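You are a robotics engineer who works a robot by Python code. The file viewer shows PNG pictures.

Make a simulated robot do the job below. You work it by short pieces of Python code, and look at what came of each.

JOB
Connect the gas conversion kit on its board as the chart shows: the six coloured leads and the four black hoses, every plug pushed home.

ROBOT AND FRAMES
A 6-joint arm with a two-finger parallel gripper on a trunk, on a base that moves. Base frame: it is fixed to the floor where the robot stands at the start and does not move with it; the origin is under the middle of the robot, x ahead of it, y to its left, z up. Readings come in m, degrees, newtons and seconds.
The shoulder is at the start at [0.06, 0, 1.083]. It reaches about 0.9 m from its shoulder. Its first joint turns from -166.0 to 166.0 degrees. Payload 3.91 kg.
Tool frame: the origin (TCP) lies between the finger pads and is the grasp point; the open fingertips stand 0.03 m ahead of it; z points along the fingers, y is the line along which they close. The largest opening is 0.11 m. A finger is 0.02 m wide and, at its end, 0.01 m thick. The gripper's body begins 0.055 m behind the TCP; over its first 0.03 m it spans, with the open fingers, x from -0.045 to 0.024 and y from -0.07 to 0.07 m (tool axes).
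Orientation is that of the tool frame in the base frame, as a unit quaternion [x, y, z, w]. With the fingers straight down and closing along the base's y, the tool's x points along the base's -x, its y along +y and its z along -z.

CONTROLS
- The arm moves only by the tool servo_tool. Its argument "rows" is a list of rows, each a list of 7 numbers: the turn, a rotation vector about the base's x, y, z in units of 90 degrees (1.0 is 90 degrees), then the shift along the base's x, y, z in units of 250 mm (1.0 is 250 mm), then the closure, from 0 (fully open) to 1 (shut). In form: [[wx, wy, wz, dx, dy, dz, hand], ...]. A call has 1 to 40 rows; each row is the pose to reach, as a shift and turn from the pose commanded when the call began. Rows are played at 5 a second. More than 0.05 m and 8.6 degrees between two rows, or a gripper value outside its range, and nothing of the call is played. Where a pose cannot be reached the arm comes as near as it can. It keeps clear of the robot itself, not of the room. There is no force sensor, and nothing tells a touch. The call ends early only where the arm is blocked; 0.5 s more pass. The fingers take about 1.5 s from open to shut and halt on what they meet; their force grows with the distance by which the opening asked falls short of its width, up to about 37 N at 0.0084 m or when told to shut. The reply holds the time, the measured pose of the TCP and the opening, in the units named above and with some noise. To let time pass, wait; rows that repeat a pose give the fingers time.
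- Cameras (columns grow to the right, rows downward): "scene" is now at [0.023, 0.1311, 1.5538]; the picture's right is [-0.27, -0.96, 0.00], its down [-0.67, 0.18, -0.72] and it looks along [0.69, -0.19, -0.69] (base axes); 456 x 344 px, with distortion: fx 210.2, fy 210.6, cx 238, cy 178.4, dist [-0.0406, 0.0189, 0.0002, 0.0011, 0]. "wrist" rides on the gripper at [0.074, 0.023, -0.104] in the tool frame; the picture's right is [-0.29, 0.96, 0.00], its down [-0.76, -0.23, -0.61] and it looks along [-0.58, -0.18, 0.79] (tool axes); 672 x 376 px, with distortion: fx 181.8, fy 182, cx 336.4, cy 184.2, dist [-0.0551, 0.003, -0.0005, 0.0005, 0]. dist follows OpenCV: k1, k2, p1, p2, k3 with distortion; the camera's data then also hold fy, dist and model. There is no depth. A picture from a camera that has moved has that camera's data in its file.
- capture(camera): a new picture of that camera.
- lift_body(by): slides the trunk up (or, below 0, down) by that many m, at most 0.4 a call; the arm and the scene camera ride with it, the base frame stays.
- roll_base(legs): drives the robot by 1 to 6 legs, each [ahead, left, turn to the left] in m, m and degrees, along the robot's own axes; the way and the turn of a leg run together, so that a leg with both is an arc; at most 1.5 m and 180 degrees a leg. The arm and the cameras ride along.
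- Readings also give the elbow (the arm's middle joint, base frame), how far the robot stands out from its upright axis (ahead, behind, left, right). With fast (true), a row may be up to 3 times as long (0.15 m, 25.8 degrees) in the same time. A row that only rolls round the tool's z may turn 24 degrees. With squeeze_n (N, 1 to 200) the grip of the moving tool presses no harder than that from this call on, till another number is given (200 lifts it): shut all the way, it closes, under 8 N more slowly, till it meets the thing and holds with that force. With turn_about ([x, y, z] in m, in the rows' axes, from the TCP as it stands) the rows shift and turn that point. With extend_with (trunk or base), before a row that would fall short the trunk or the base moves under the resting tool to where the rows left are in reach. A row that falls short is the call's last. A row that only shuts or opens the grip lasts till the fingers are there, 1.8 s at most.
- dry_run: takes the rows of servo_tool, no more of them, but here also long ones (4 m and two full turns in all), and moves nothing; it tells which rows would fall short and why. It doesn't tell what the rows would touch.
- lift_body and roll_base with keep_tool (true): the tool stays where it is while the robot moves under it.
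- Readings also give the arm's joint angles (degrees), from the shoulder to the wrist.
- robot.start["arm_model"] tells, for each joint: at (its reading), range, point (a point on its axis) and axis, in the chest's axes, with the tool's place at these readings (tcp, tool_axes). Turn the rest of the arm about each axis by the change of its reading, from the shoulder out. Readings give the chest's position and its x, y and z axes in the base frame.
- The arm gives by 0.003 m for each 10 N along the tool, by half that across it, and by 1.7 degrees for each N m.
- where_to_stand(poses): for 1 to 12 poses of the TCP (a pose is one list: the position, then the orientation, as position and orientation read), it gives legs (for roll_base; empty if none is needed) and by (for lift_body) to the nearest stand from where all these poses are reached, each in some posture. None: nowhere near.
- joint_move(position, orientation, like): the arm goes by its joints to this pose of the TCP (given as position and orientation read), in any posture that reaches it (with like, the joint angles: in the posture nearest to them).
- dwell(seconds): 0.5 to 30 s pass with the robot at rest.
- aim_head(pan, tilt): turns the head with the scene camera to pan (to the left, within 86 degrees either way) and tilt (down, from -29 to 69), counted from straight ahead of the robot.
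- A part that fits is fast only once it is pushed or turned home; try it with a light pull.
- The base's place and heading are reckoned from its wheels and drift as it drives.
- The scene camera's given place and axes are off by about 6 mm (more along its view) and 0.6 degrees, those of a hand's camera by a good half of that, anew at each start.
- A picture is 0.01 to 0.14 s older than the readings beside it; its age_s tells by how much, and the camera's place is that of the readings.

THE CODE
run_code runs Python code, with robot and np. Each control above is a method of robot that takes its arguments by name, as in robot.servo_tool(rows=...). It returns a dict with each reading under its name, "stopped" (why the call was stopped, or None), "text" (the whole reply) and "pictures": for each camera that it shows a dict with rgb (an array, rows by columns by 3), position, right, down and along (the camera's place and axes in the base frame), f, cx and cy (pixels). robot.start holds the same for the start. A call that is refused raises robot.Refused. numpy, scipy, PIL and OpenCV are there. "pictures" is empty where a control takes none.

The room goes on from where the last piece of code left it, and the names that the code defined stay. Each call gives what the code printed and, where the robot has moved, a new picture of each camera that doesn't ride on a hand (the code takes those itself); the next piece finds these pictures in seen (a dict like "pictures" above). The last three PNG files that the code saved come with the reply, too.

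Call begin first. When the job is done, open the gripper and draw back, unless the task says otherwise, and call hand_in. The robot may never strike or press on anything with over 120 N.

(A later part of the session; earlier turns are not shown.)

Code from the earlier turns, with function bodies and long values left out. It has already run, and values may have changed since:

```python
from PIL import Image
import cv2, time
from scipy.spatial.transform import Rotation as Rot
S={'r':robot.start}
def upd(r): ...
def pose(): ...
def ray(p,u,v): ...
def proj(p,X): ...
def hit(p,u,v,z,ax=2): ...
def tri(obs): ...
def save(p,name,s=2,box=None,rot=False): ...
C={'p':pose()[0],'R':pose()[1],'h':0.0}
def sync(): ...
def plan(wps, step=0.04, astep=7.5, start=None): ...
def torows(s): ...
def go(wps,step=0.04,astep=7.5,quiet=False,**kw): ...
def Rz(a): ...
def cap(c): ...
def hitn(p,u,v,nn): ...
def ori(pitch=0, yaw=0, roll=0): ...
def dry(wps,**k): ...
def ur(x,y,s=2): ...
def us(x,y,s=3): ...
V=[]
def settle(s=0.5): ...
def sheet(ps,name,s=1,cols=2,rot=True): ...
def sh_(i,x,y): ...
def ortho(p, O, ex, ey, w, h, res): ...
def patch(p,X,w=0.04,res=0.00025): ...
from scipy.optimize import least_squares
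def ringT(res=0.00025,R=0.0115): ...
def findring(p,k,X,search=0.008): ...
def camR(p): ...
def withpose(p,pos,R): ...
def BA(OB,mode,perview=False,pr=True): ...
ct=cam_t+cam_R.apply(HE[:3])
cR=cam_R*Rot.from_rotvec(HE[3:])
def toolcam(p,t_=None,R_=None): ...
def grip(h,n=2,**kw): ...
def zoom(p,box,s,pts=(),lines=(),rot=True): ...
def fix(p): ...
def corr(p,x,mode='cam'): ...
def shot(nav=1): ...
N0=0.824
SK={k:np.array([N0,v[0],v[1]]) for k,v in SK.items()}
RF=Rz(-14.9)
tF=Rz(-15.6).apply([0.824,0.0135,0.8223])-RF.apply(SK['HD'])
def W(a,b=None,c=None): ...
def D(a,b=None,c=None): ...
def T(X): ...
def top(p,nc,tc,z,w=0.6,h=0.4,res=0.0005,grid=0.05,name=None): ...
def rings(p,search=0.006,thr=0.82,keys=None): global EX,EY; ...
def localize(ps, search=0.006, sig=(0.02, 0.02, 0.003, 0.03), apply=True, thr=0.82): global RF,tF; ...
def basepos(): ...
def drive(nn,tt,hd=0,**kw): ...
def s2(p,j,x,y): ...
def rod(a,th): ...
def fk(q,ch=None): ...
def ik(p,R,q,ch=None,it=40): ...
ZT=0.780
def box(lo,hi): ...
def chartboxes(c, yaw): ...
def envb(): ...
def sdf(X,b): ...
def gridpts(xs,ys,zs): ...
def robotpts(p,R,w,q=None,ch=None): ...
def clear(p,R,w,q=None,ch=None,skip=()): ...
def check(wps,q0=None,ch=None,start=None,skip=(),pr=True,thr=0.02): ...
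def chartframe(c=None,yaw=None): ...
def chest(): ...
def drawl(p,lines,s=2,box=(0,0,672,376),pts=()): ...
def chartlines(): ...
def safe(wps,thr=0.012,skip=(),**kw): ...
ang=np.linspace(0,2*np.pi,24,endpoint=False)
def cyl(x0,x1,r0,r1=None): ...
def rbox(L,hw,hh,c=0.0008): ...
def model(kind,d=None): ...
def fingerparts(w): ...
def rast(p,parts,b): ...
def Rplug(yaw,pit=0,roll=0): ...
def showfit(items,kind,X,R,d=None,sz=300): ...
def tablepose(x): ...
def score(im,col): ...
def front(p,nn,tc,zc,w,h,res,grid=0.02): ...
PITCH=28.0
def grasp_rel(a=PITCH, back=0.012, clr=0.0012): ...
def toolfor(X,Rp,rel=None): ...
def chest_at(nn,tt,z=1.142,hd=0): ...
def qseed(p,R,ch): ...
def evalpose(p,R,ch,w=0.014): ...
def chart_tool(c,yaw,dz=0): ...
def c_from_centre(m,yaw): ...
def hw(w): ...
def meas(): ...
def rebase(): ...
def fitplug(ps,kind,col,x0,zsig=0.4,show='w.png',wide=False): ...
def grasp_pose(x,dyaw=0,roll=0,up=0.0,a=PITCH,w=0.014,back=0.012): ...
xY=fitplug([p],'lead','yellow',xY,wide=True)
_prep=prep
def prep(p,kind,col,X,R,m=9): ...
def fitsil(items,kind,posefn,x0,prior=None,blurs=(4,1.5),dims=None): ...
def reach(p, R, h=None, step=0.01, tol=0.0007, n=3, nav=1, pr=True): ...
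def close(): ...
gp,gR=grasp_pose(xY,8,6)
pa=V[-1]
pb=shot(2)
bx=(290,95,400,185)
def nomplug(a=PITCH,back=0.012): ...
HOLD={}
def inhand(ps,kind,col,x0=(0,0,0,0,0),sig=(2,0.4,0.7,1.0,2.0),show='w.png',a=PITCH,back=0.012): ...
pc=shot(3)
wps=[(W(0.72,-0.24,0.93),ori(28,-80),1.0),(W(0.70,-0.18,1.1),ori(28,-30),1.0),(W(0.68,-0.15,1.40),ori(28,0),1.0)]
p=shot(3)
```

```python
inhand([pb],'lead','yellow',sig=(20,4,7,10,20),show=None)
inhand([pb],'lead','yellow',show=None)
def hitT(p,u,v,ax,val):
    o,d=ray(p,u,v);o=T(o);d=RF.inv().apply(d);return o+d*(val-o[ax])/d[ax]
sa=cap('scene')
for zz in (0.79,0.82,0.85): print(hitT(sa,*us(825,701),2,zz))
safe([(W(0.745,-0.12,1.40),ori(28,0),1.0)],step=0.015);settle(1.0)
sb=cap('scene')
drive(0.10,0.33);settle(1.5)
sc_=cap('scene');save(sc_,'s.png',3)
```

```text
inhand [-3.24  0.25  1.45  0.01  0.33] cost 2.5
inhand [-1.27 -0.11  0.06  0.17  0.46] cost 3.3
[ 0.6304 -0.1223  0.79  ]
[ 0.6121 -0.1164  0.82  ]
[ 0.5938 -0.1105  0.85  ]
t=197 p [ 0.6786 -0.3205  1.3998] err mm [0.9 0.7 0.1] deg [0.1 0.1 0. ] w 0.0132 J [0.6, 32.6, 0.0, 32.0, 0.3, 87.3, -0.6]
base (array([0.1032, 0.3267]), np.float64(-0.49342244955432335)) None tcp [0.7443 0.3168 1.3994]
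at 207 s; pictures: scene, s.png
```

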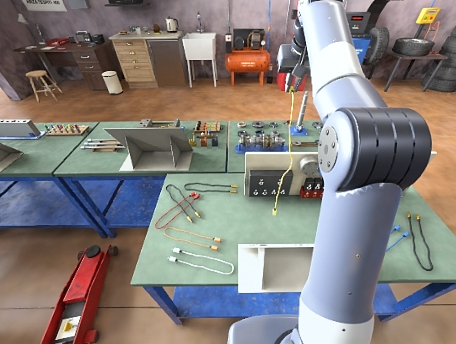

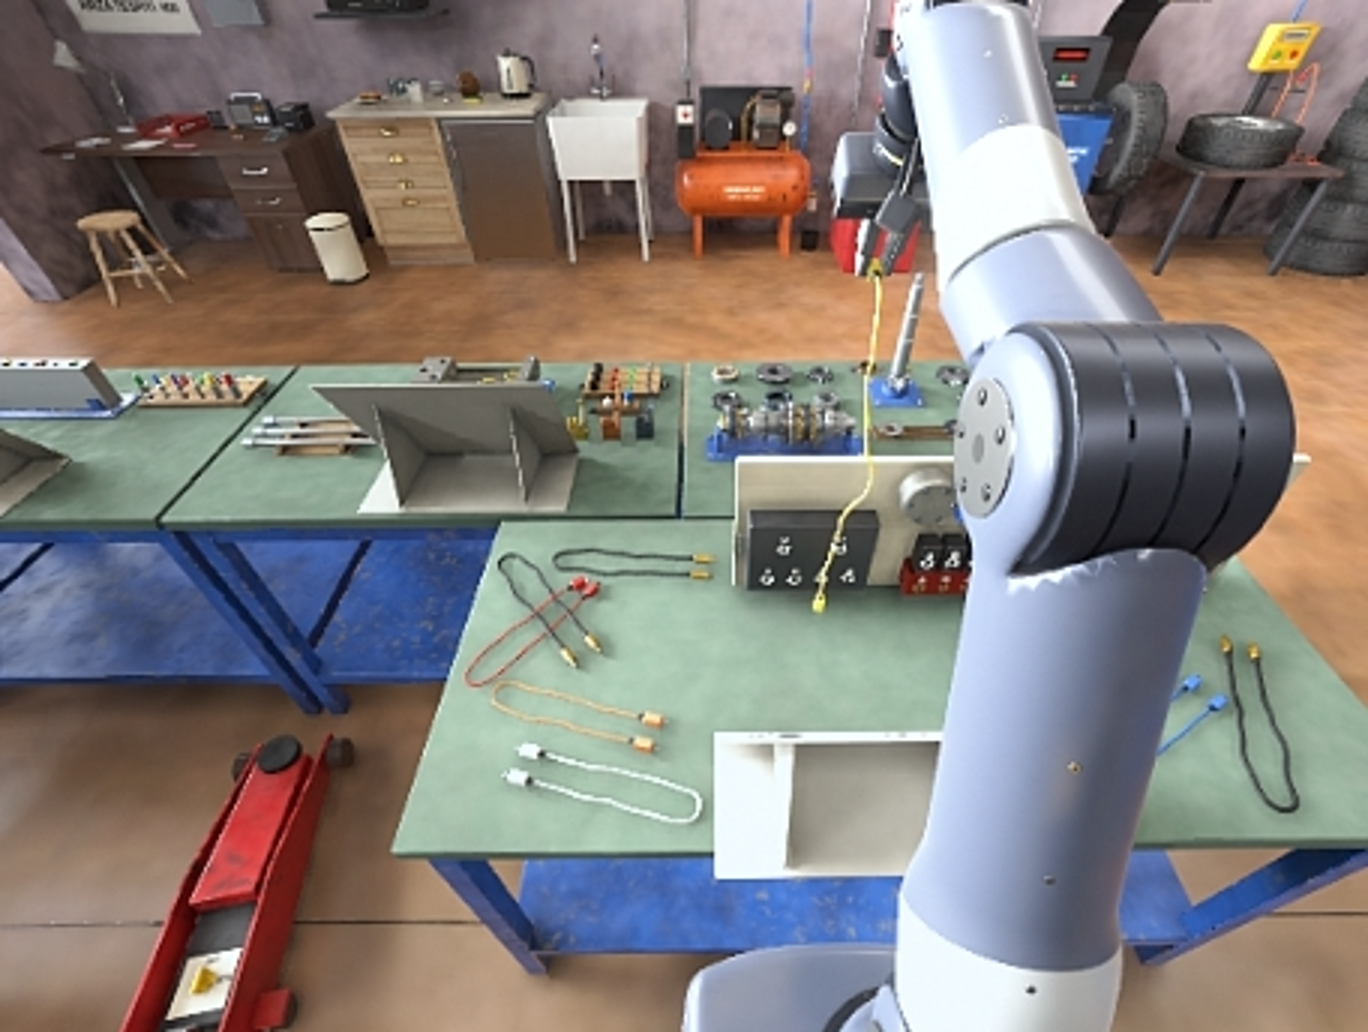

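```python
for zz in (0.82,0.85,0.88): print(hitT(sc_,*us(818,603),2,zz))
safe([(W(0.745,0.22,1.36),None,1.0),(W(0.745,0.22,1.30),None,1.0)],step=0.012);settle(1.0)
sd=cap('scene')
safe([(W(0.745,0.30,1.25),None,1.0),(W(0.745,0.42,1.13),None,1.0),(W(0.745,0.54,0.97),None,1.0)],step=0.02);settle(0.5)
p=shot();localize([p],0.02)
se=cap('scene');Image.fromarray(np.hstack([np.array(zoom(q,(180,130,340,260),4,rot=False)) for q in(sd,se)])).save('s.png');save(p,'w.png',2,rot=True)
```

```text
[0.7923 0.3084 0.82  ]
[0.7672 0.315  0.85  ]
[0.742  0.3215 0.88  ]
t=215 p [0.7693 0.0064 1.3016] err mm [ 0.7 -0.   1.9] deg [-0.1  0.  -0.1] w 0.0132 J [11.7, 31.2, 0.0, 51.3, 5.9, 70.0, -12.4]
t=222 p [0.8532 0.3152 0.9719] err mm [-0.9  0.4  2.2] deg [-0.1  0.  -0. ] w 0.0132 J [-24.1, 54.6, 0.0, 71.8, -22.7, 29.7, 41.4]
loc: 14 rings d mm [-3.8 -2.2  1.3] yaw 0.01 rms 0.18
at 223 s; pictures: scene, s.png, w.png
```

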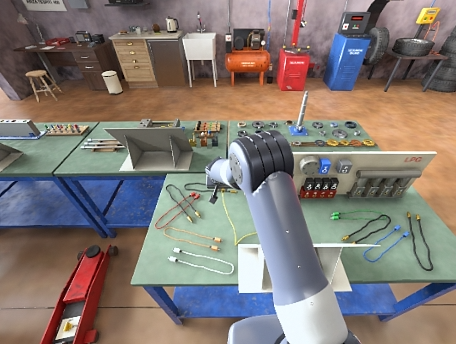

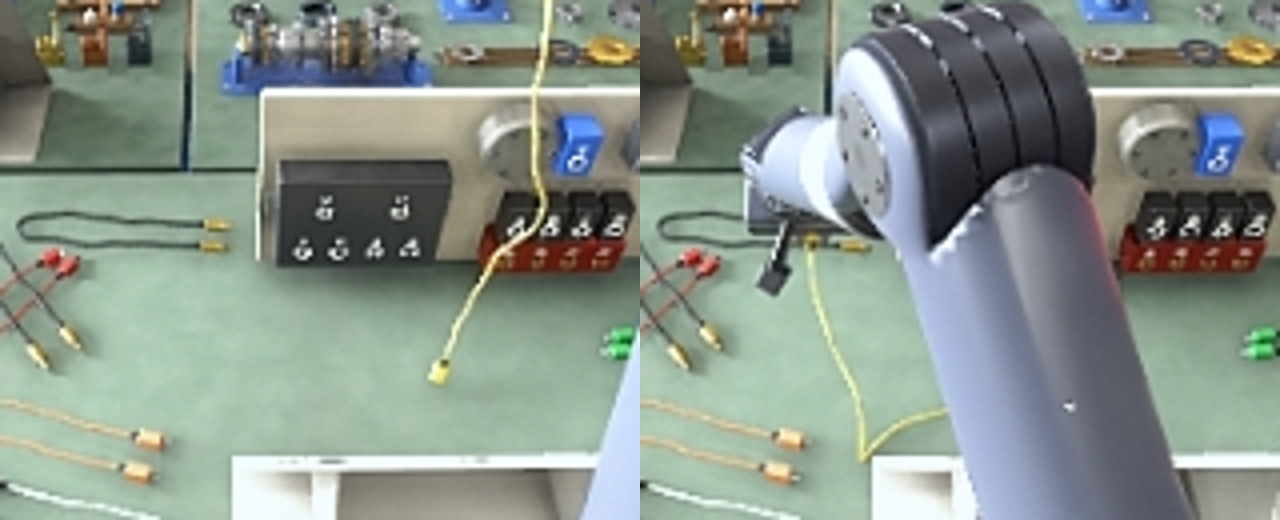

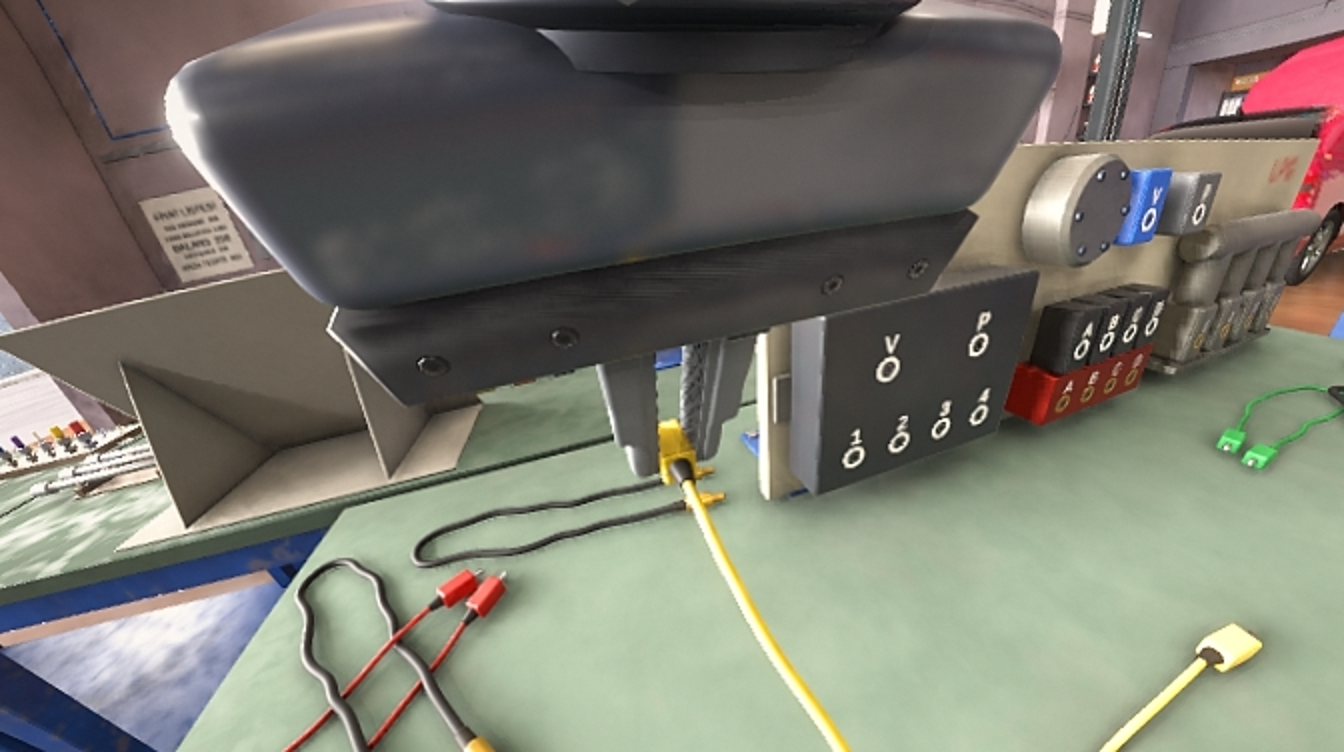

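```python
def pnp(p,k,pr=True,search=0.005,thr=0.84):
    ob=[o for o in rings(p,search,thr)]
    c=W(SK[k]);R0=camR(p);P0=p['position']
    def mk(x):
        Rr=Rot.from_rotvec(x[3:]);return withpose(p,c+Rr.apply(P0-c)+x[:3],Rr*R0)
    sg=np.array([np.hypot(0.12,0.0002*182/np.linalg.norm(W(SK[o[0]])-P0))*(1+np.linalg.norm(SK[o[0]]-SK[k])/0.15) for o in ob])
    def res(x):
        q=mk(x);return np.concatenate([(proj(q,W(SK[o[0]]))[0]-o[1])/s for o,s in zip(ob,sg)]+[x[:3]/0.0015,x[3:]/np.radians(0.2)])
    s=least_squares(res,np.zeros(6),x_scale=0.001,loss='soft_l1');q=mk(s.x)
    cov=np.linalg.inv(s.jac.T@s.jac);sd=np.sqrt(np.diag(RF.inv().as_matrix()@cov[:3,:3]@RF.as_matrix()))*1000
    R=camR(q)*cR.inv();P=q['position']-R.apply(ct)
    p['pnp']=q
    info='[%s] shift %s sd %s rms %.1f'%(' '.join(o[0] for o in ob),(RF.inv().apply(s.x[:3])*1000).round(1),sd.round(1),np.sqrt((res(s.x)[:-6]**2).mean()) if ob else -1)
    return P,R,info
def plugstate(k,nav=1,pr=True):
    p=shot(nav);P,R,info=pnp(p,k)
    X=T(P+R.apply(HOLD['X']))-SK[k];Rp=RF.inv()*R*HOLD['R']
    L=0.009 if HOLD['kind']=='lead' else 0.012
    tip=X+Rp.apply([L,0,0]);ax=Rp.apply([1,0,0])
    if pr: print('face n %.1f | tip t %.2f z %.2f | yaw %.1f pitch %.1f '%(X[0]*1000,tip[1]*1000,tip[2]*1000,np.degrees(ax[1]),np.degrees(ax[2])),info)
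    return X,tip,Rp,P,R
def standoff(k,d,dz=0,dt=0):
    R=RF*HOLD['R'].inv();return W(SK[k]+[-d,dt,dz])-R.apply(HOLD['X']),R
NEAR=[('finger','parts'),('body','parts')]
def align(k,d,tol=0.0004,n=4,off=(0,0)):
    for i in range(n):
        X,tip,Rp,P,R=plugstate(k)
        e=np.array([-d-X[0],off[0]-tip[1],off[1]-tip[2]]);ax=Rp.apply([1,0,0])
        if np.linalg.norm(e[1:])<tol and abs(e[0])<0.001 and np.hypot(ax[1],ax[2])<0.012: return True
        if i==n-1: break
        Rc=Rot.from_rotvec(D(np.cross(ax,[1,0,0]))) if np.hypot(ax[1],ax[2])>0.007 else Rot.identity()
        tipw=W(tip+SK[k]);dp=D(e)+(tipw+Rc.apply(P-tipw)-P)
        go([(C['p']+dp,Rc*C['R'],1.0,0.005)],quiet=True);settle()
    return False
def look(k,s=5,name='w.png',half=(70,48)):
    p=V[-1];q=p.get('pnp',p);bx=(336-half[0],140-half[1],336+half[0],140+half[1]+10)
    ls=[(proj(q,np.array([W(SK[k]+[0,r*np.cos(a),r*np.sin(a)]) for a in np.r_[ang,0]])),(255,0,255)) for r in(0.0035,0.0095)]
    if HOLD:
        L=0.009 if HOLD['kind']=='lead' else 0.012
        ls.append((proj(toolcam(p),HOLD['X']+HOLD['R'].apply([[L,0.003*np.cos(a),0.003*np.sin(a)] for a in np.r_[ang,0]])),(0,255,255)))
    im=zoom(p,bx,s,lines=ls)
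    if name: im.save(name)
    return im
inhand([pb],'lead','yellow',show=None)
safe([(*standoff('C1',0.07,0.03),1.0),(*standoff('C1',0.035),1.0)],step=0.02);settle()
print(align('C1',0.03));a=look('C1',name=None)
print(align('C1',0.012));b=look('C1',name=None)
Image.fromarray(np.hstack([a,b])).save('w.png');save(V[-1],'w2.png',2,rot=True)
```

```text
inhand [-1.27 -0.11  0.06  0.17  0.46] cost 3.3
t=226 p [0.8282 0.1633 0.8726] err mm [0.4 1.8 0.7] deg [-0.1  0.2 -0.3] w 0.0132 J [-7.3, 63.7, 0.0, 75.8, -14.1, 13.6, 20.1]
face n -36.7 | tip t 1.45 z 0.54 | yaw -0.3 pitch -0.1  [HA HB HC HD RA RB RC RD P V C4 C3] shift [-0.5  0.5 -0.1] sd [0.8 0.6 0.5] rms 0.3
face n -29.6 | tip t -0.02 z 0.25 | yaw -0.3 pitch -0.1  [HA HB HC HD RA RB RC RD P V C4 C3] shift [-0.4  0.7  0.2] sd [0.8 0.6 0.5] rms 0.3
True
face n -29.6 | tip t -0.02 z 0.24 | yaw -0.3 pitch -0.1  [HA HB HC HD RA RB RC RD P V C4 C3] shift [-0.4  0.7  0.2] sd [0.8 0.6 0.5] rms 0.3
face n -12.4 | tip t -0.30 z 0.61 | yaw -0.3 pitch -0.1  [HA HB HC RA RB RC RD P V C4 C3] shift [-0.3  1.   0.1] sd [0.8 0.6 0.6] rms 0.3
face n -12.4 | tip t 0.03 z -0.48 | yaw -0.4 pitch -0.2  [HA HB HC HD RA RB RC RD P V C4 C3] shift [-0.7  0.4  1. ] sd [0.8 0.6 0.6] rms 0.3
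face n -11.2 | tip t -0.60 z -0.27 | yaw -0.3 pitch -0.2  [HA HB HC HD RA RB RC RD P V C4 C3] shift [-0.6 -0.   1.3] sd [0.7 0.6 0.6] rms 0.2
False
at 232 s; pictures: scene, w.png, w2.png
```

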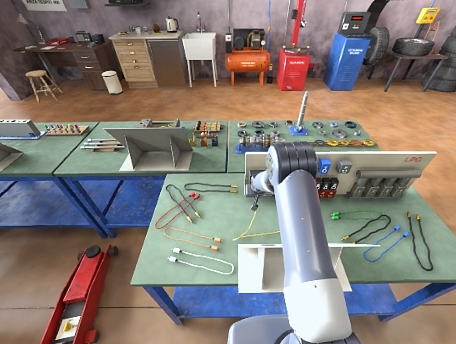

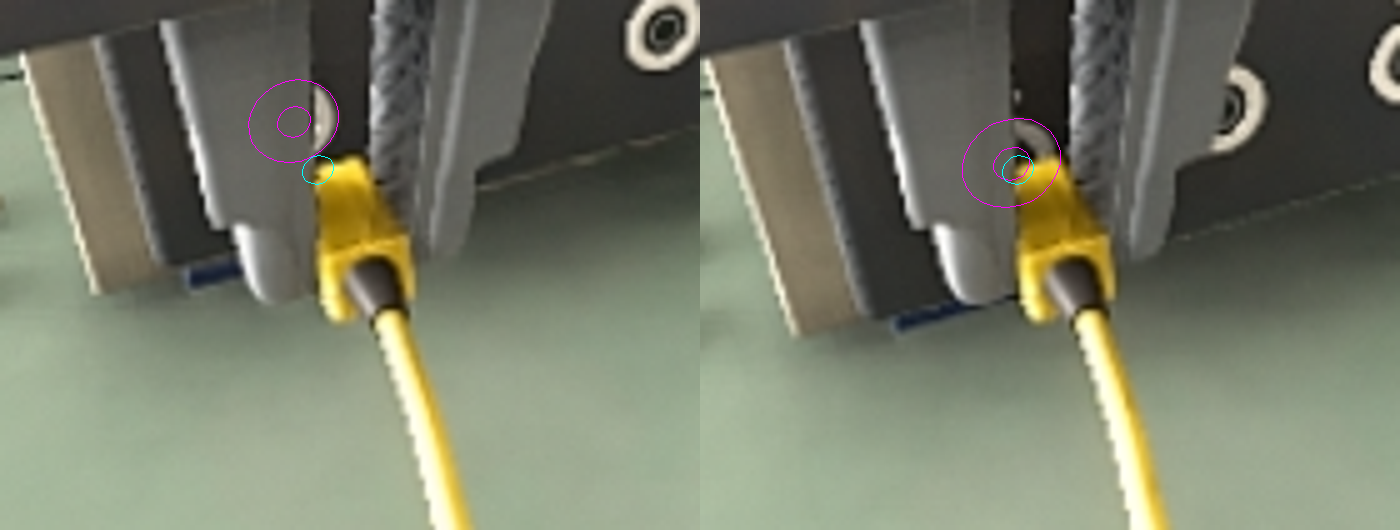

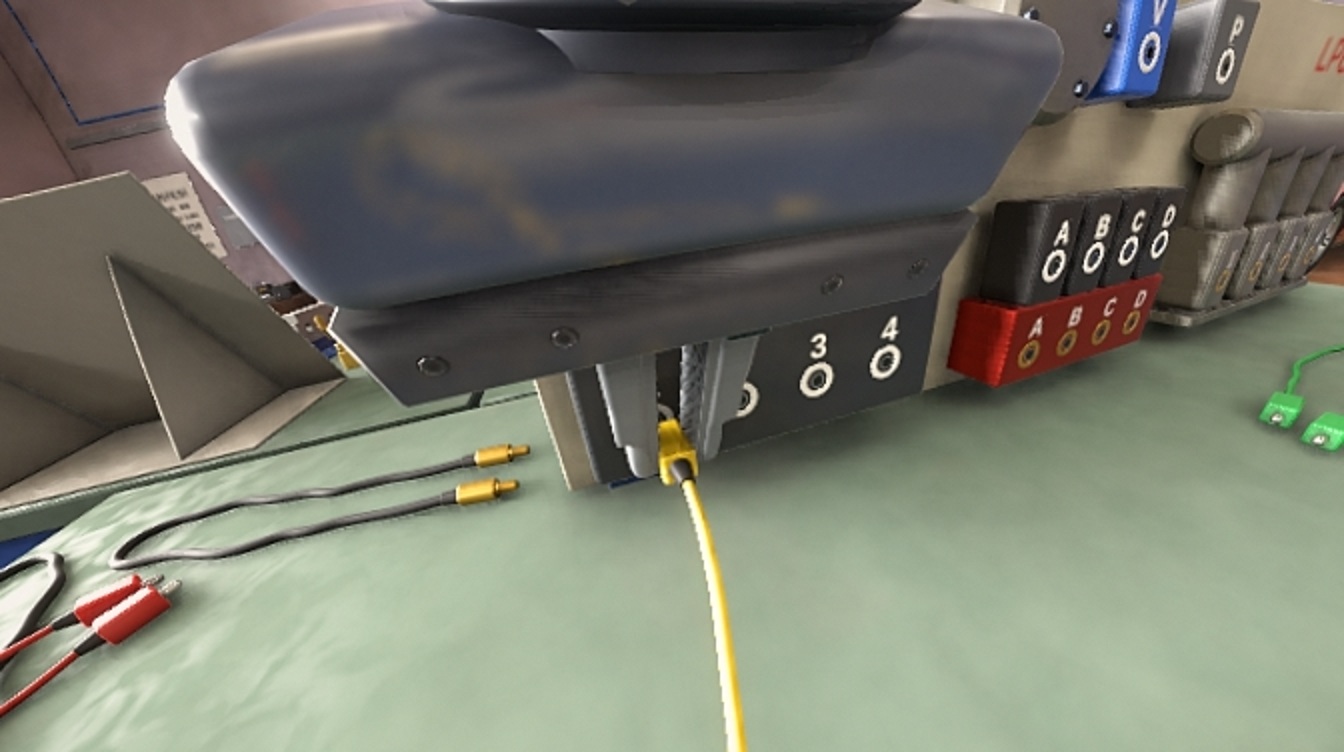

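```python
def freepnp(p,ob):
    R0=camR(p);P0=p['position']
    mk=lambda x:withpose(p,P0+x[:3],Rot.from_rotvec(x[3:])*R0)
    s=least_squares(lambda x:np.concatenate([(proj(mk(x),W(SK[o[0]]))[0]-o[1])/0.15 for o in ob]+[x[:3]/0.005,x[3:]/0.01]),np.zeros(6),x_scale=0.001,loss='soft_l1')
    return mk(s.x)
VS=[]
for i,p in enumerate(V):
    ob=rings(p,0.012,0.85)
    if len(ob)<6: continue
    q=freepnp(p,ob);ob=rings(q,0.003,0.87)
    if len(ob)>=6: VS.append((q,ob))
keys=list(SK);print(len(VS),{k:sum(o[0]==k for q,ob in VS for o in ob) for k in keys})
S0=np.array([SK[k] for k in keys])
def res(x):
    X=S0+np.c_[np.zeros(20),x[:40].reshape(-1,2)];out=[x[:40]/0.002]
    for j,(q,ob) in enumerate(VS):
        y=x[40+6*j:46+6*j];qq=withpose(q,q['position']+y[:3],Rot.from_rotvec(y[3:])*camR(q))
        out+=[((proj(qq,RF.apply(X[[keys.index(o[0]) for o in ob]])+tF)-np.array([o[1] for o in ob]))/0.07).ravel(),y[:3]/0.01,y[3:]/0.02]
    return np.concatenate(out)
s=least_squares(res,np.zeros(40+6*len(VS)),x_scale=0.001,loss='soft_l1',max_nfev=15)
print(np.sqrt((res(s.x)**2).mean()))
for k,x,d in zip(keys,S0,s.x[:40].reshape(-1,2)): print(k,((x[1:]+d)*1000).round(2),(d*1000).round(2))
```

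```text
18 {'HA': 16, 'HB': 12, 'HC': 9, 'HD': 8, 'RA': 16, 'RB': 16, 'RC': 14, 'RD': 11, 'M1': 2, 'M2': 4, 'M3': 3, 'M4': 3, 'P': 11, 'V': 16, 'C4': 16, 'C3': 14, 'C2': 7, 'C1': 2, 'CP': 8, 'CV': 5}
0.4507805948667128
HA [133.26 822.34] [-0.24  0.04]
HB [ 93.35 822.36] [-0.15  0.06]
HC [ 53.44 822.41] [-0.06  0.11]
HD [ 13.5  822.36] [0.   0.06]
RA [133.2  880.19] [-0.3  -0.11]
RB [ 93.3  880.18] [-0.2  -0.12]
RC [ 53.35 880.17] [-0.15 -0.13]
RD [ 13.49 880.21] [-0.01 -0.09]
M1 [-126.42  835.06] [0.08 0.06]
M2 [-196.32  835.16] [0.18 0.16]
M3 [-266.19  835.21] [0.31 0.21]
M4 [-336.22  835.16] [0.28 0.16]
P [ -1.38 988.12] [-0.08 -0.08]
V [ 90.39 990.04] [-0.41 -0.16]
C4 [256.75 845.28] [-0.75 -0.02]
C3 [300.61 845.25] [-0.09 -0.05]
C2 [344.35 845.32] [0.35 0.02]
C1 [388.31 845.34] [1.11 0.04]
CP [278.72 915.14] [-0.28 -0.06]
CV [366.43 915.14] [ 0.93 -0.06]
at 232 s; pictures: none, as the robot has not moved
```

```python
for k,x,d in zip(keys,S0,s.x[:40].reshape(-1,2)):
    v=x[1:]+d;c=np.array([0.25,0.85]);SK[k]=np.r_[N0,c+(v-c)*1.0018]
print(align('C1',0.012))
def adv(d,step=0.002): 
    go([(C['p']+D(d,0,0),None,1.0,step)],quiet=True);settle()
tot=0
for d in (0.005,0.004,0.003,0.002):
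    adv(d);tot+=d;print('cmd %.1f'%(tot*1000),end=' ');plugstate('C1')
look('C1')
```

```text
face n -11.4 | tip t -2.05 z -0.20 | yaw -0.3 pitch -0.2  [HA HB HC HD RA RB RC RD P V C4 C3] shift [-0.9 -0.1  1.4] sd [0.8 0.6 0.6] rms 0.2
face n -12.4 | tip t 0.19 z -0.08 | yaw -0.3 pitch -0.1  [HA HB HC HD RA RB RC RD P V C4 C3] shift [-0.9  0.9  0.4] sd [0.8 0.6 0.6] rms 0.2
True
cmd 5.0 face n -8.7 | tip t -0.30 z 0.20 | yaw -0.4 pitch -0.3  [HA HB HC HD RA RB RC RD P V C4 C3] shift [-1.   0.6  1. ] sd [0.8 0.6 0.6] rms 0.1
cmd 9.0 face n -6.6 | tip t -0.39 z 0.08 | yaw -0.4 pitch -0.6  [HA HB HC RA RB RC V C4 C3] shift [-1.2 -0.1  1.1] sd [0.8 0.6 0.6] rms 0.2
cmd 12.0 face n -4.8 | tip t -0.26 z 0.14 | yaw -0.4 pitch -0.7  [HA HB RA RB V C4 C3 C2] shift [-1.5  1.1  0.8] sd [0.9 0.5 0.6] rms 0.2
cmd 14.0 face n -4.3 | tip t -0.21 z 0.21 | yaw -0.4 pitch -0.9  [HA HB HC HD RA RB RC RD P V C4 C3 C2] shift [-0.9  0.6  1. ] sd [0.7 0.4 0.5] rms 0.2
at 237 s; pictures: scene, w.png
```

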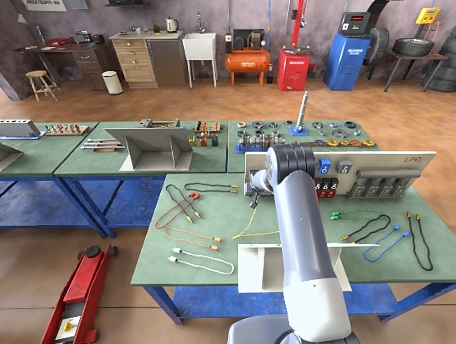

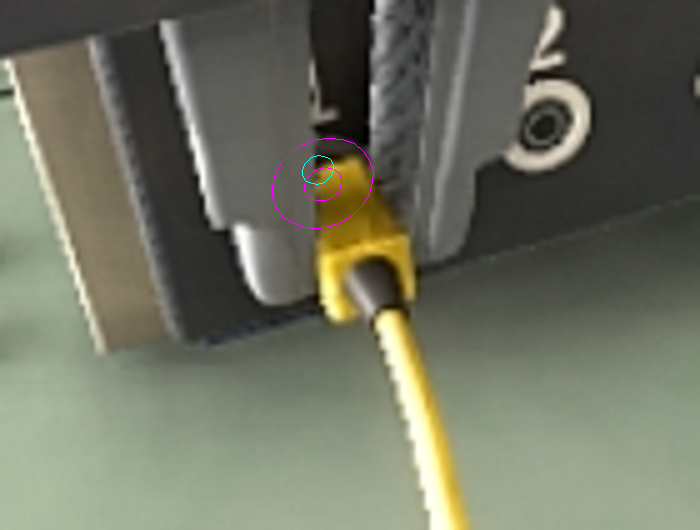

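```python
ims=[]
for d in (0.0015,0.0015,0.0015):
    adv(d);tot+=d;print('cmd %.1f'%(tot*1000),end=' ');X,tip,Rp,P,R=plugstate('C1');print('   reading-cmd',(RF.inv().apply(meas()[0]-C['p'])*1000).round(1))
    ims.append(look('C1',name=None,s=6,half=(35,30)))
    if X[0]>-0.001: break
Image.fromarray(np.hstack(ims)).save('w.png')
inhand([V[-1]],'lead','yellow',show=None);xk=HOLD['x'];inhand([pb],'lead','yellow',show=None)
```

```text
cmd 15.5 face n -1.8 | tip t -0.26 z 0.14 | yaw -0.4 pitch -0.8  [HA HB HC HD RA RB RC RD P V C4 C3 C2] shift [-1.2  0.4  0.6] sd [0.7 0.4 0.5] rms 0.1
   reading-cmd [-5.3  0.1  0.8]
cmd 17.0 face n -0.5 | tip t -0.26 z 0.15 | yaw -0.4 pitch -0.8  [HA HB HC RA RB RC RD P V C4 C3 C2] shift [-1.2 -0.3  0.6] sd [0.7 0.4 0.5] rms 0.1
   reading-cmd [-5.6  0.8  0.8]
inhand [-0.41 -0.05  0.23  0.31  0.91] cost 6.4
inhand [-1.27 -0.11  0.06  0.17  0.46] cost 3.3
at 239 s; pictures: scene, w.png
```

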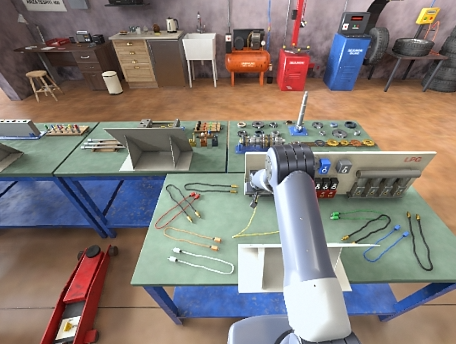

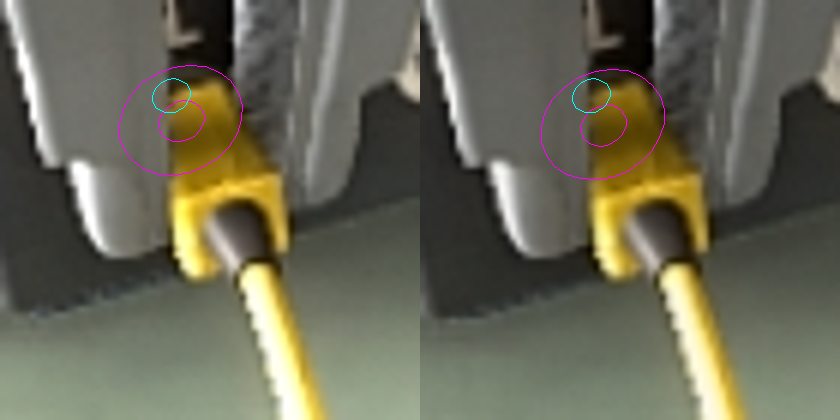

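```python
for d in (0.0015,0.0015):
    adv(d);tot+=d;print('cmd %.1f'%(tot*1000),end=' ');X,tip,Rp,P,R=plugstate('C1');print('   reading-cmd',(RF.inv().apply(meas()[0]-C['p'])*1000).round(1))
look('C1',s=8,half=(35,30))
```

```text
cmd 18.5 face n -0.0 | tip t -0.37 z -0.05 | yaw -0.4 pitch -1.0  [HA HC RA RB RC RD P V C4 C3 C2] shift [-1.3  0.1  0.9] sd [0.7 0.4 0.5] rms 0.1
   reading-cmd [-6.3  0.2  0.4]
cmd 20.0 face n -0.2 | tip t -0.28 z 0.07 | yaw -0.4 pitch -1.2  [HA HB HC HD RA RB RC RD P V C4 C3 C2] shift [-0.7  0.4  0.5] sd [0.6 0.4 0.5] rms 0.1
   reading-cmd [-8.4  0.2  1. ]
at 241 s; pictures: scene, w.png
```

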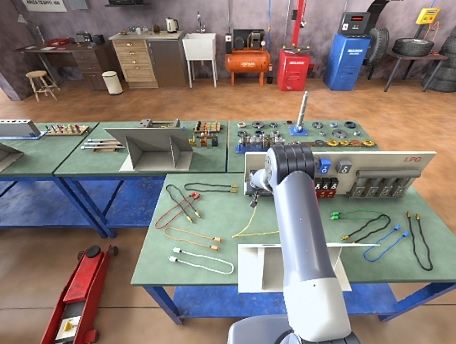

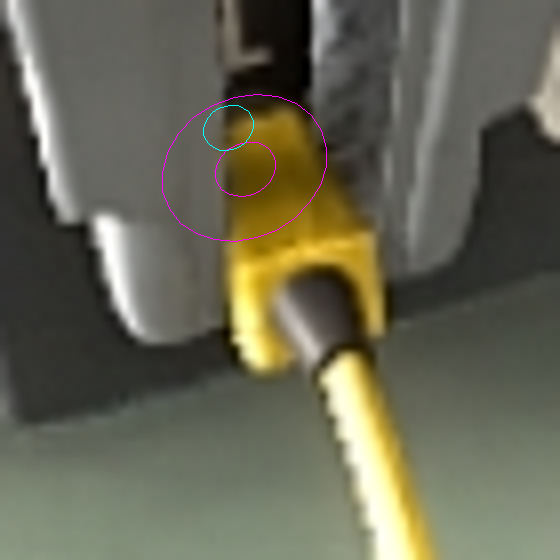

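```python
adv(-0.0076);plugstate('C1');adv(-0.002);plugstate('C1');adv(0.002)
def release(k,w=0.024):
    go([(None,None,hw(0.012)),(None,None,hw(0.018)),(None,None,hw(w)),(None,None,hw(w))],quiet=True)
    z=C['R'].apply([0,0,1]);go([(C['p']-z*0.02,None,None,0.007),(C['p']-z*0.055+D(-0.005,0,0),None,None,0.02)],quiet=True);settle()
release('C1');p=shot(2);pnp(p,'C1');save(p,'w2.png',2,rot=True)
def seated(p,k,kind,col,show='w.png'):
    pnp(p,k);q=p['pnp']
    pf=lambda x:(W(SK[k]+[x[0]*1e-3,0,0]),RF*Rplug(0,0,x[1]))
    it=prep(q,kind,col,*pf([0,0]))
    x,c=fitsil([it],kind,pf,[0,0],prior=lambda x:np.array([x[1]*0.1]),blurs=(3,1.5));print(k,'face n %.1f roll %.0f cost %.1f'%(x[0],x[1],c))
    im=showfit([it],kind,*pf(x))
    if show: Image.fromarray(im).save(show)
    return x,im
seated(p,'C1','lead','yellow')
```

```text
face n -0.1 | tip t -0.26 z 0.13 | yaw -0.4 pitch -0.2  [HA HB HC HD RA RB RC RD P V C4 C3 C2] shift [-1.3 -0.1  0.7] sd [0.7 0.4 0.5] rms 0.1
face n -0.3 | tip t -0.13 z 0.30 | yaw -0.3 pitch -0.0  [HA HB HC HD RA RB RC RD P V C4 C3 C2] shift [-1.   0.3  0.3] sd [0.7 0.4 0.5] rms 0.1
C1 face n 0.3 roll 18 cost 15.8
at 248 s; pictures: scene, w2.png, w.png
```

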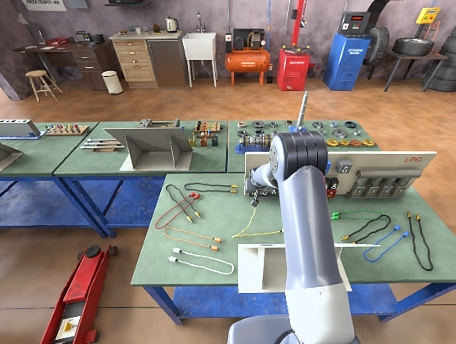

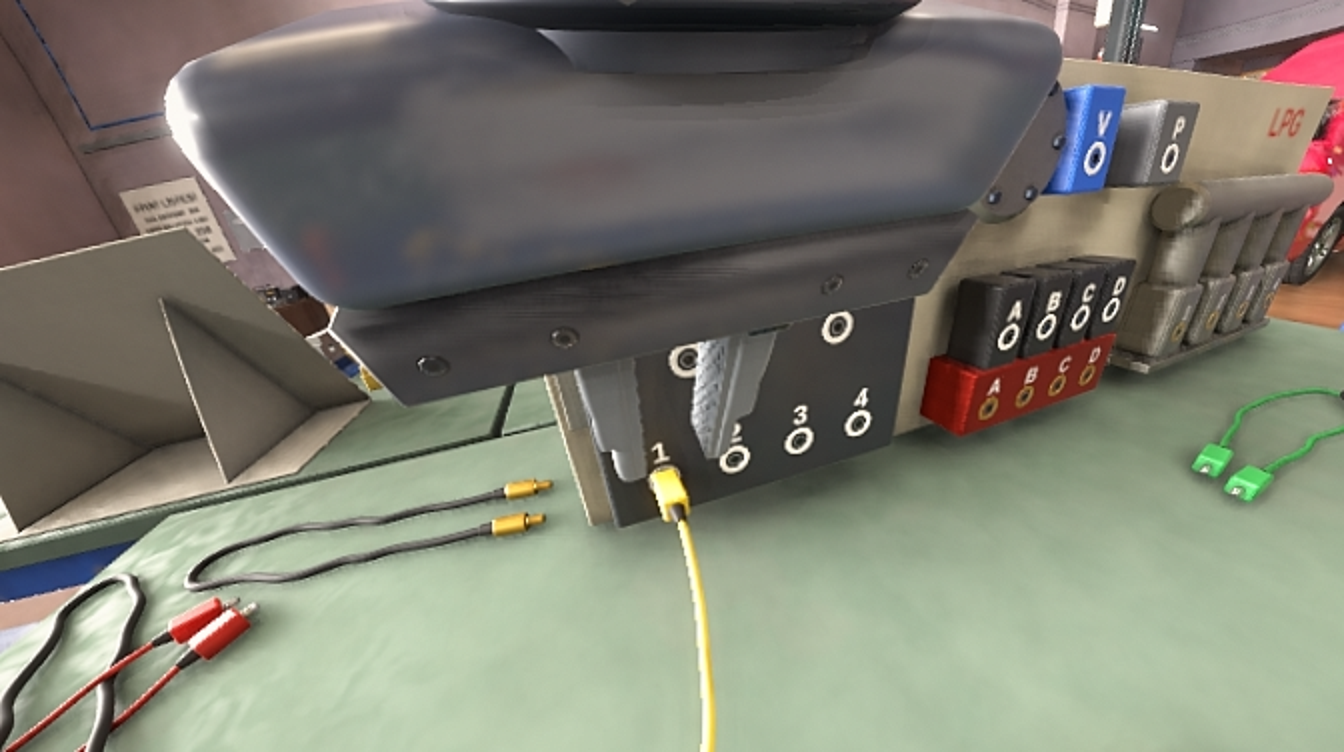

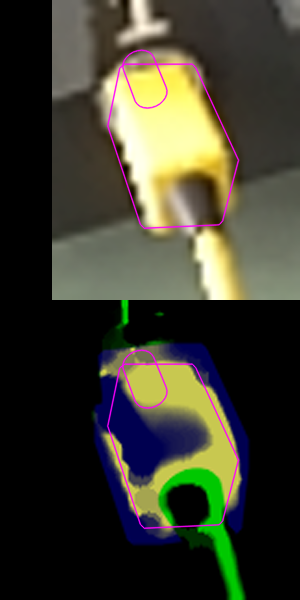

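```python
def up(z=1.05,nn=None,h=None):
    X=T(C['p']);safe([(W(min(X[0],0.74) if nn is None else nn,X[1],z),None,h)],quiet=True,thr=0.0)
def survey(tc,nn=0.72,z=1.08,name='w.png',w=0.9,yaw=0,nc=0.66,h=0.5,pit=8):
    safe([(W(nn,tc,z),ori(pit,yaw),0.0)],quiet=True);settle();p=shot(2);localize([p],0.015)
    top(p,nc,tc,0.787,w,h,w/1400,name=name);return p
up();p=survey(0.2)
```

```text
loc: 7 rings d mm [ 1.4 -1.9 -1.3] yaw 0.08 rms 0.07
at 252 s; pictures: scene, w.png
```

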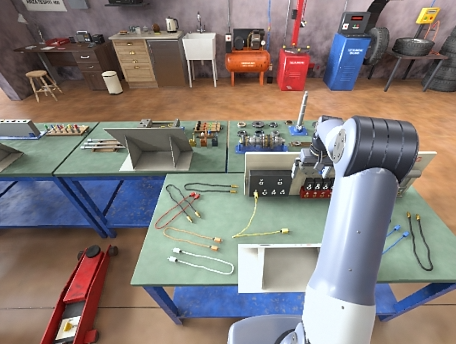

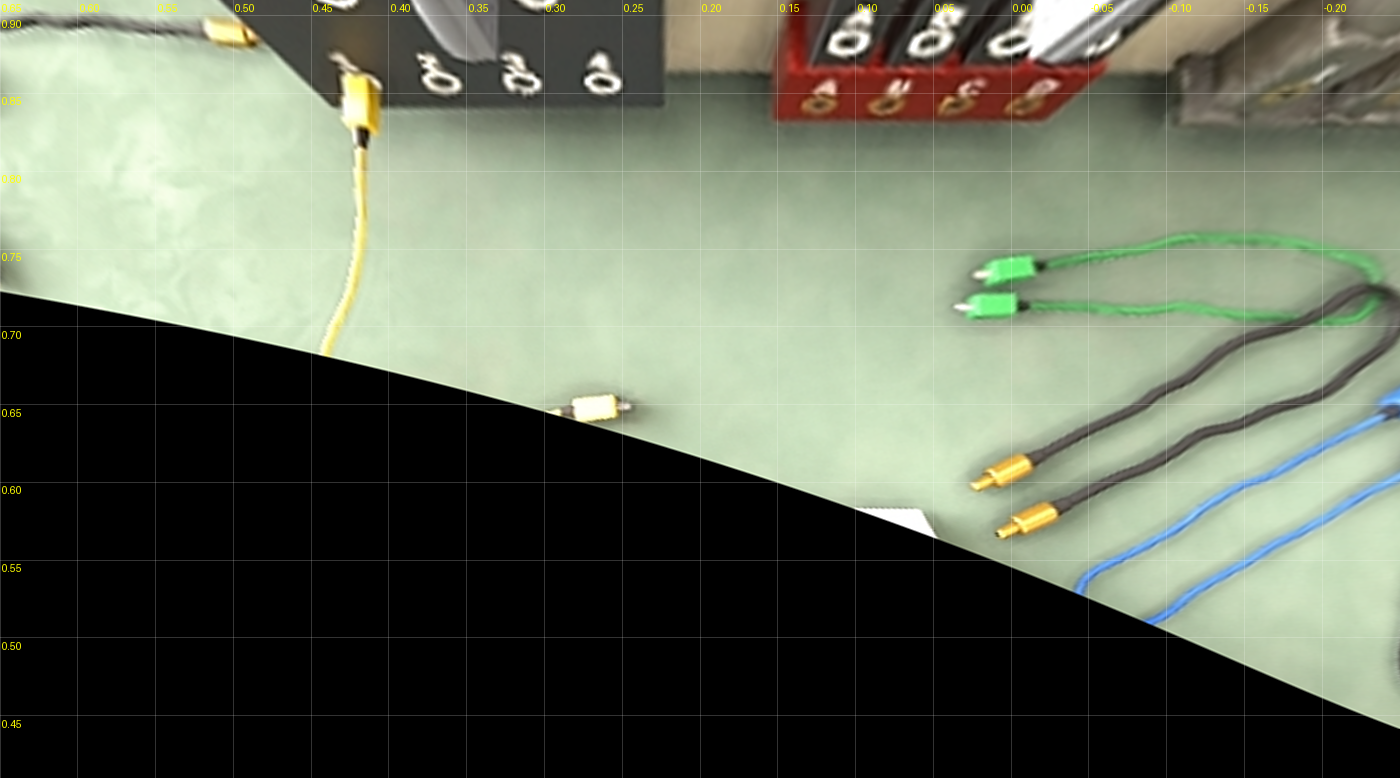

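```python
def tippose(X,pit,yaw,clr=0.0012):
    R=ori(pit,yaw);tip=np.array([X[0],X[1],ZT+clr+0.01*abs(np.sin(np.radians(pit)))+(X[2] if len(X)>2 else 0)])
    return W(tip)-R.apply([0,0,0.03]),R
safe([(*tippose([0.712,-0.035,0.12],8,-90),hw(0.016)),(*tippose([0.712,-0.035,0.025],8,-90),hw(0.016))]);settle();p=shot(2)
localize([p],0.006,sig=(0.002,0.002,0.001,0.002))
top(p,0.72,-0.01,0.786,0.16,0.1,0.00015,grid=0.01,name='w.png')
```

```text
t=256 p [ 0.6657 -0.2288  0.8368] err mm [-1.   1.2 -0.3] deg [-0.1  0.2  0.3] w 0.0165 J [30.7, 82.4, 0.0, 34.5, -8.0, 59.3, 62.4]
too few rings 0
at 256 s; pictures: scene, w.png
```

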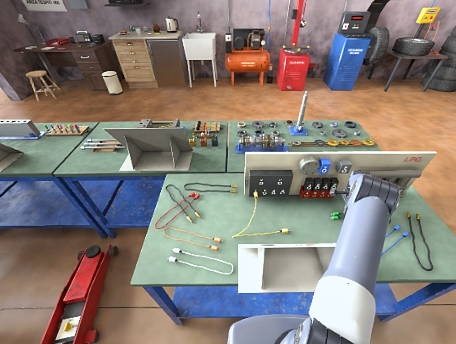

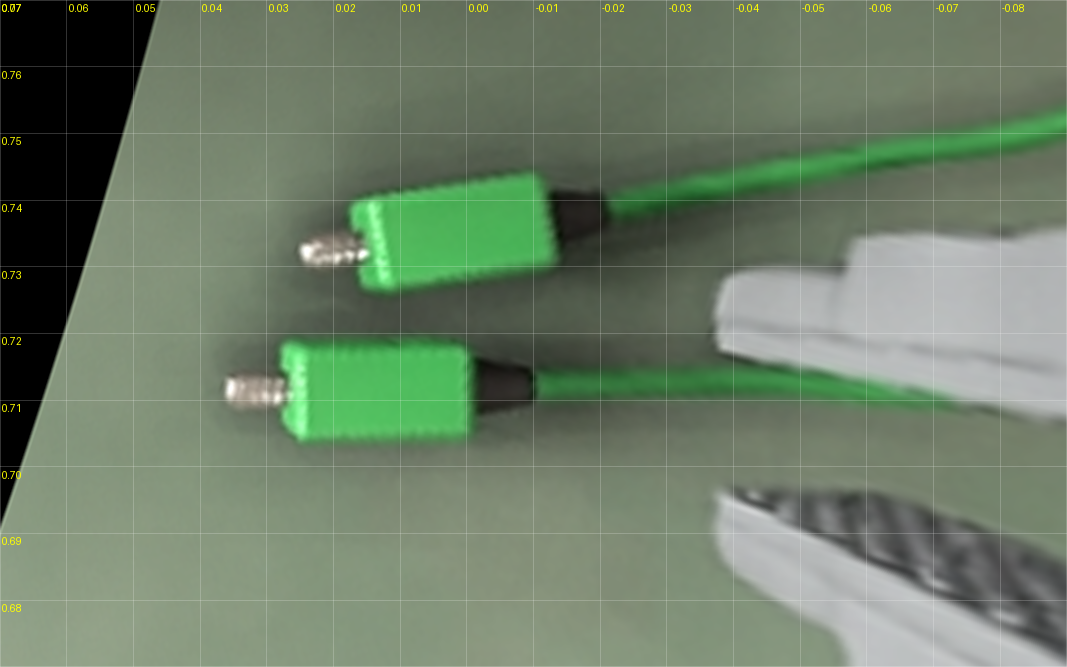

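```python
gp,gR=tippose([0.7125,-0.025],8,-90)
reach(gp+[0,0,0.008],gR,hw(0.014),n=1);reach(gp,gR,step=0.004,n=1)
go([(None,None,hw(0.008)),(None,None,hw(0.0005)),(None,None,hw(0.0005)),(None,None,hw(0.0005))]);settle()
go([(C['p']+D(-0.01,0.01,0.06),None,None,0.015)]);settle();p=shot();save(p,'w.png',2,rot=True)
```

```text
reach err [ 0.2 -1.2  1.3] [ 0.  -0.2 -0.5]
 reach err [-0.7  1.1 -0.7] [ 0.1 -0.2  0. ]
t=260 p [ 0.671  -0.2195  0.8114] err mm [ 1.1  1.  -0.7] deg [-0.1  0.3  0.2] w 0.0026 J [29.7, 84.8, 0.0, 34.1, -8.6, 57.4, 63.9]
t=262 p [ 0.6637 -0.2072  0.8708] err mm [ 0.8  1.  -1.3] deg [-0.1  0.3  0.2] w 0.0026 J [29.3, 75.4, 0.0, 43.2, -8.6, 57.8, 64.3]
at 263 s; pictures: scene, w.png
```

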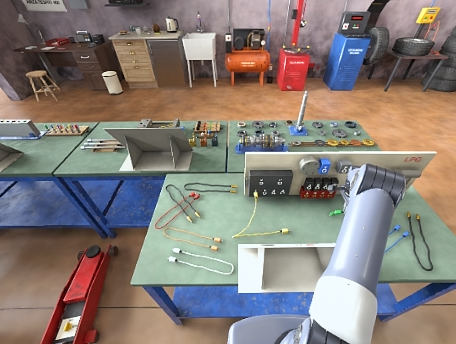

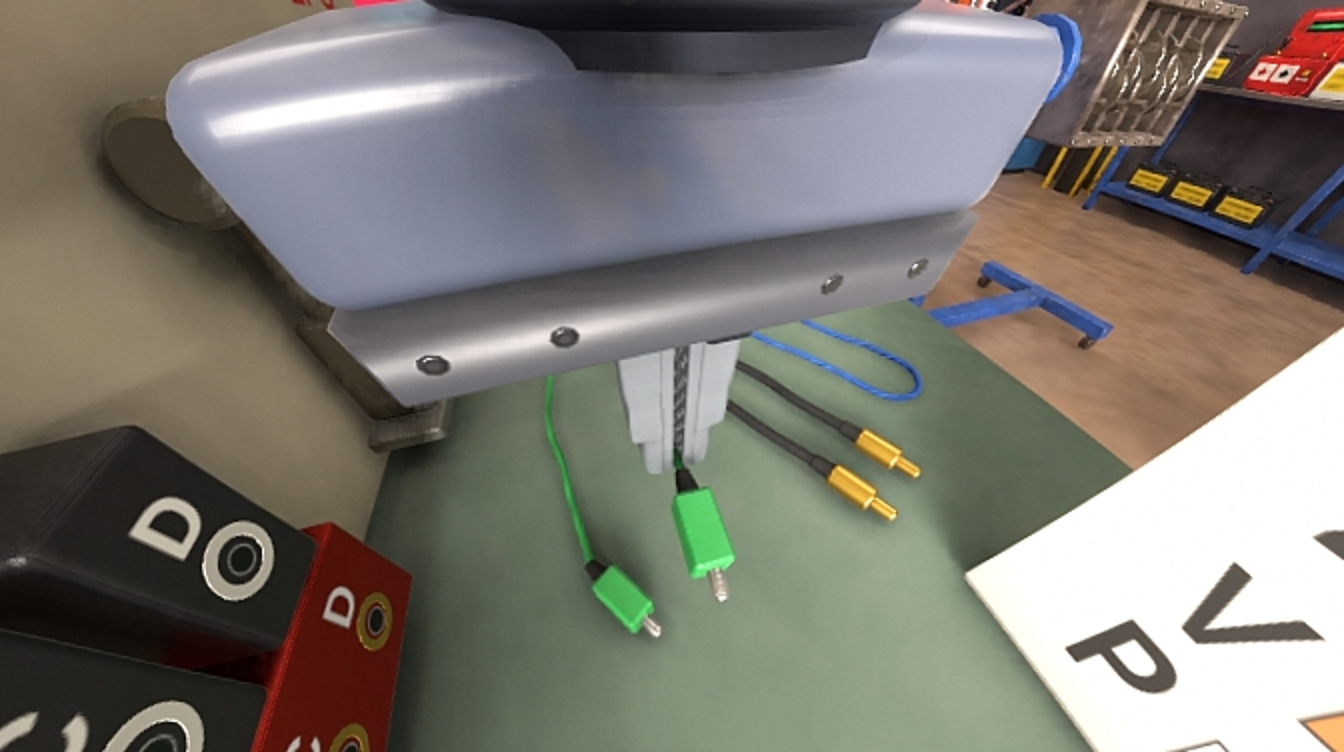

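```python
safe([(*tippose([0.69,0.1,0.10],8,-90),None),(*tippose([0.69,0.45,0.10],8,-90),None),(*tippose([0.72,0.54,0.04],8,-90),None)],step=0.02);settle()
p=shot();save(p,'w.png',2,rot=True);save(cap('scene'),'s.png',4,(140,150,456,290))
```

```text
t=270 p [0.8282 0.3243 0.8523] err mm [0.9 2.1 0.2] deg [-0.  -0.1  0.1] w 0.0025 J [-24.0, 74.7, 0.0, 48.8, -8.4, 59.9, 117.7]
at 271 s; pictures: scene, w.png, s.png
```

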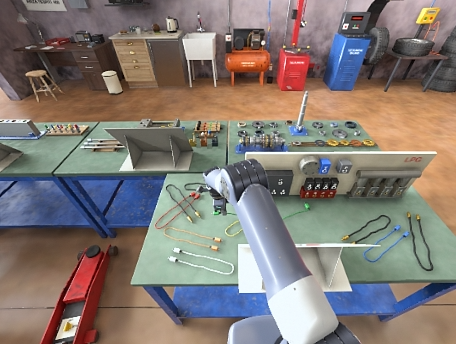

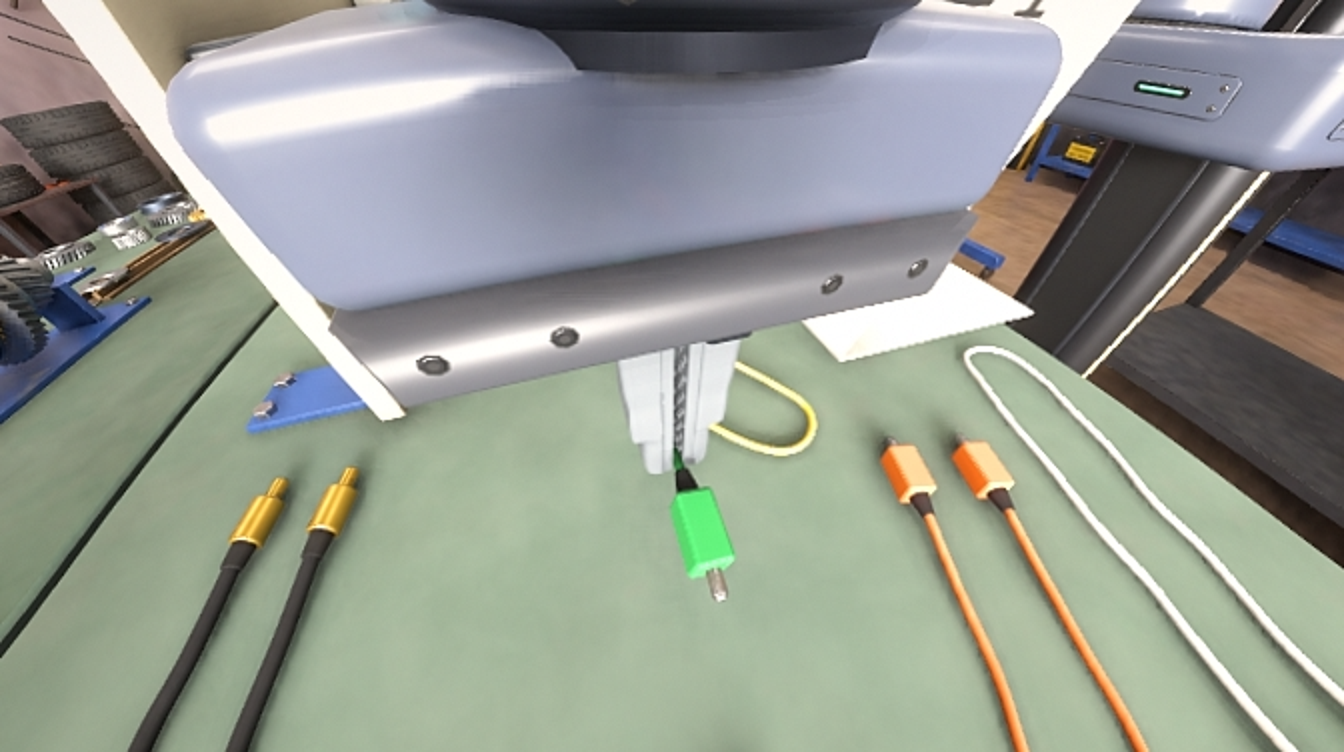

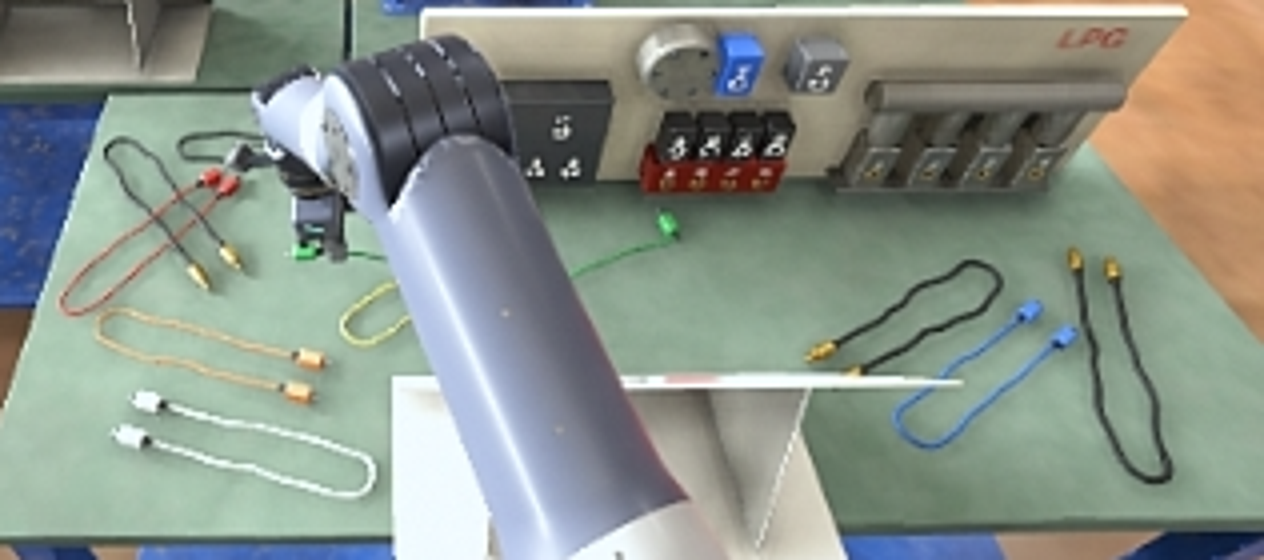

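```python
go([(*tippose([0.72,0.545,0.003],8,-90),None,0.01)]);go([(None,None,hw(0.008)),(None,None,hw(0.016)),(None,None,hw(0.016))])
up(0.98);p=survey(0.25,nn=0.66,z=1.0,w=0.8,nc=0.68,h=0.36)
```

```text
t=272 p [0.8296 0.3282 0.815 ] err mm [ 1.   1.2 -0.1] deg [-0.1  0.   0.1] w 0.0025 J [-24.4, 79.4, 0.0, 45.9, -8.6, 58.2, 118.4]
t=273 p [0.8293 0.3287 0.8151] err mm [0.7 1.7 0. ] deg [-0.1  0.2  0.1] w 0.0159 J [-24.4, 79.5, 0.0, 45.8, -8.6, 58.4, 118.4]
loc: 5 rings d mm [-0.  -0.2 -0.2] yaw -0.06 rms 0.03
at 279 s; pictures: scene, w.png
```

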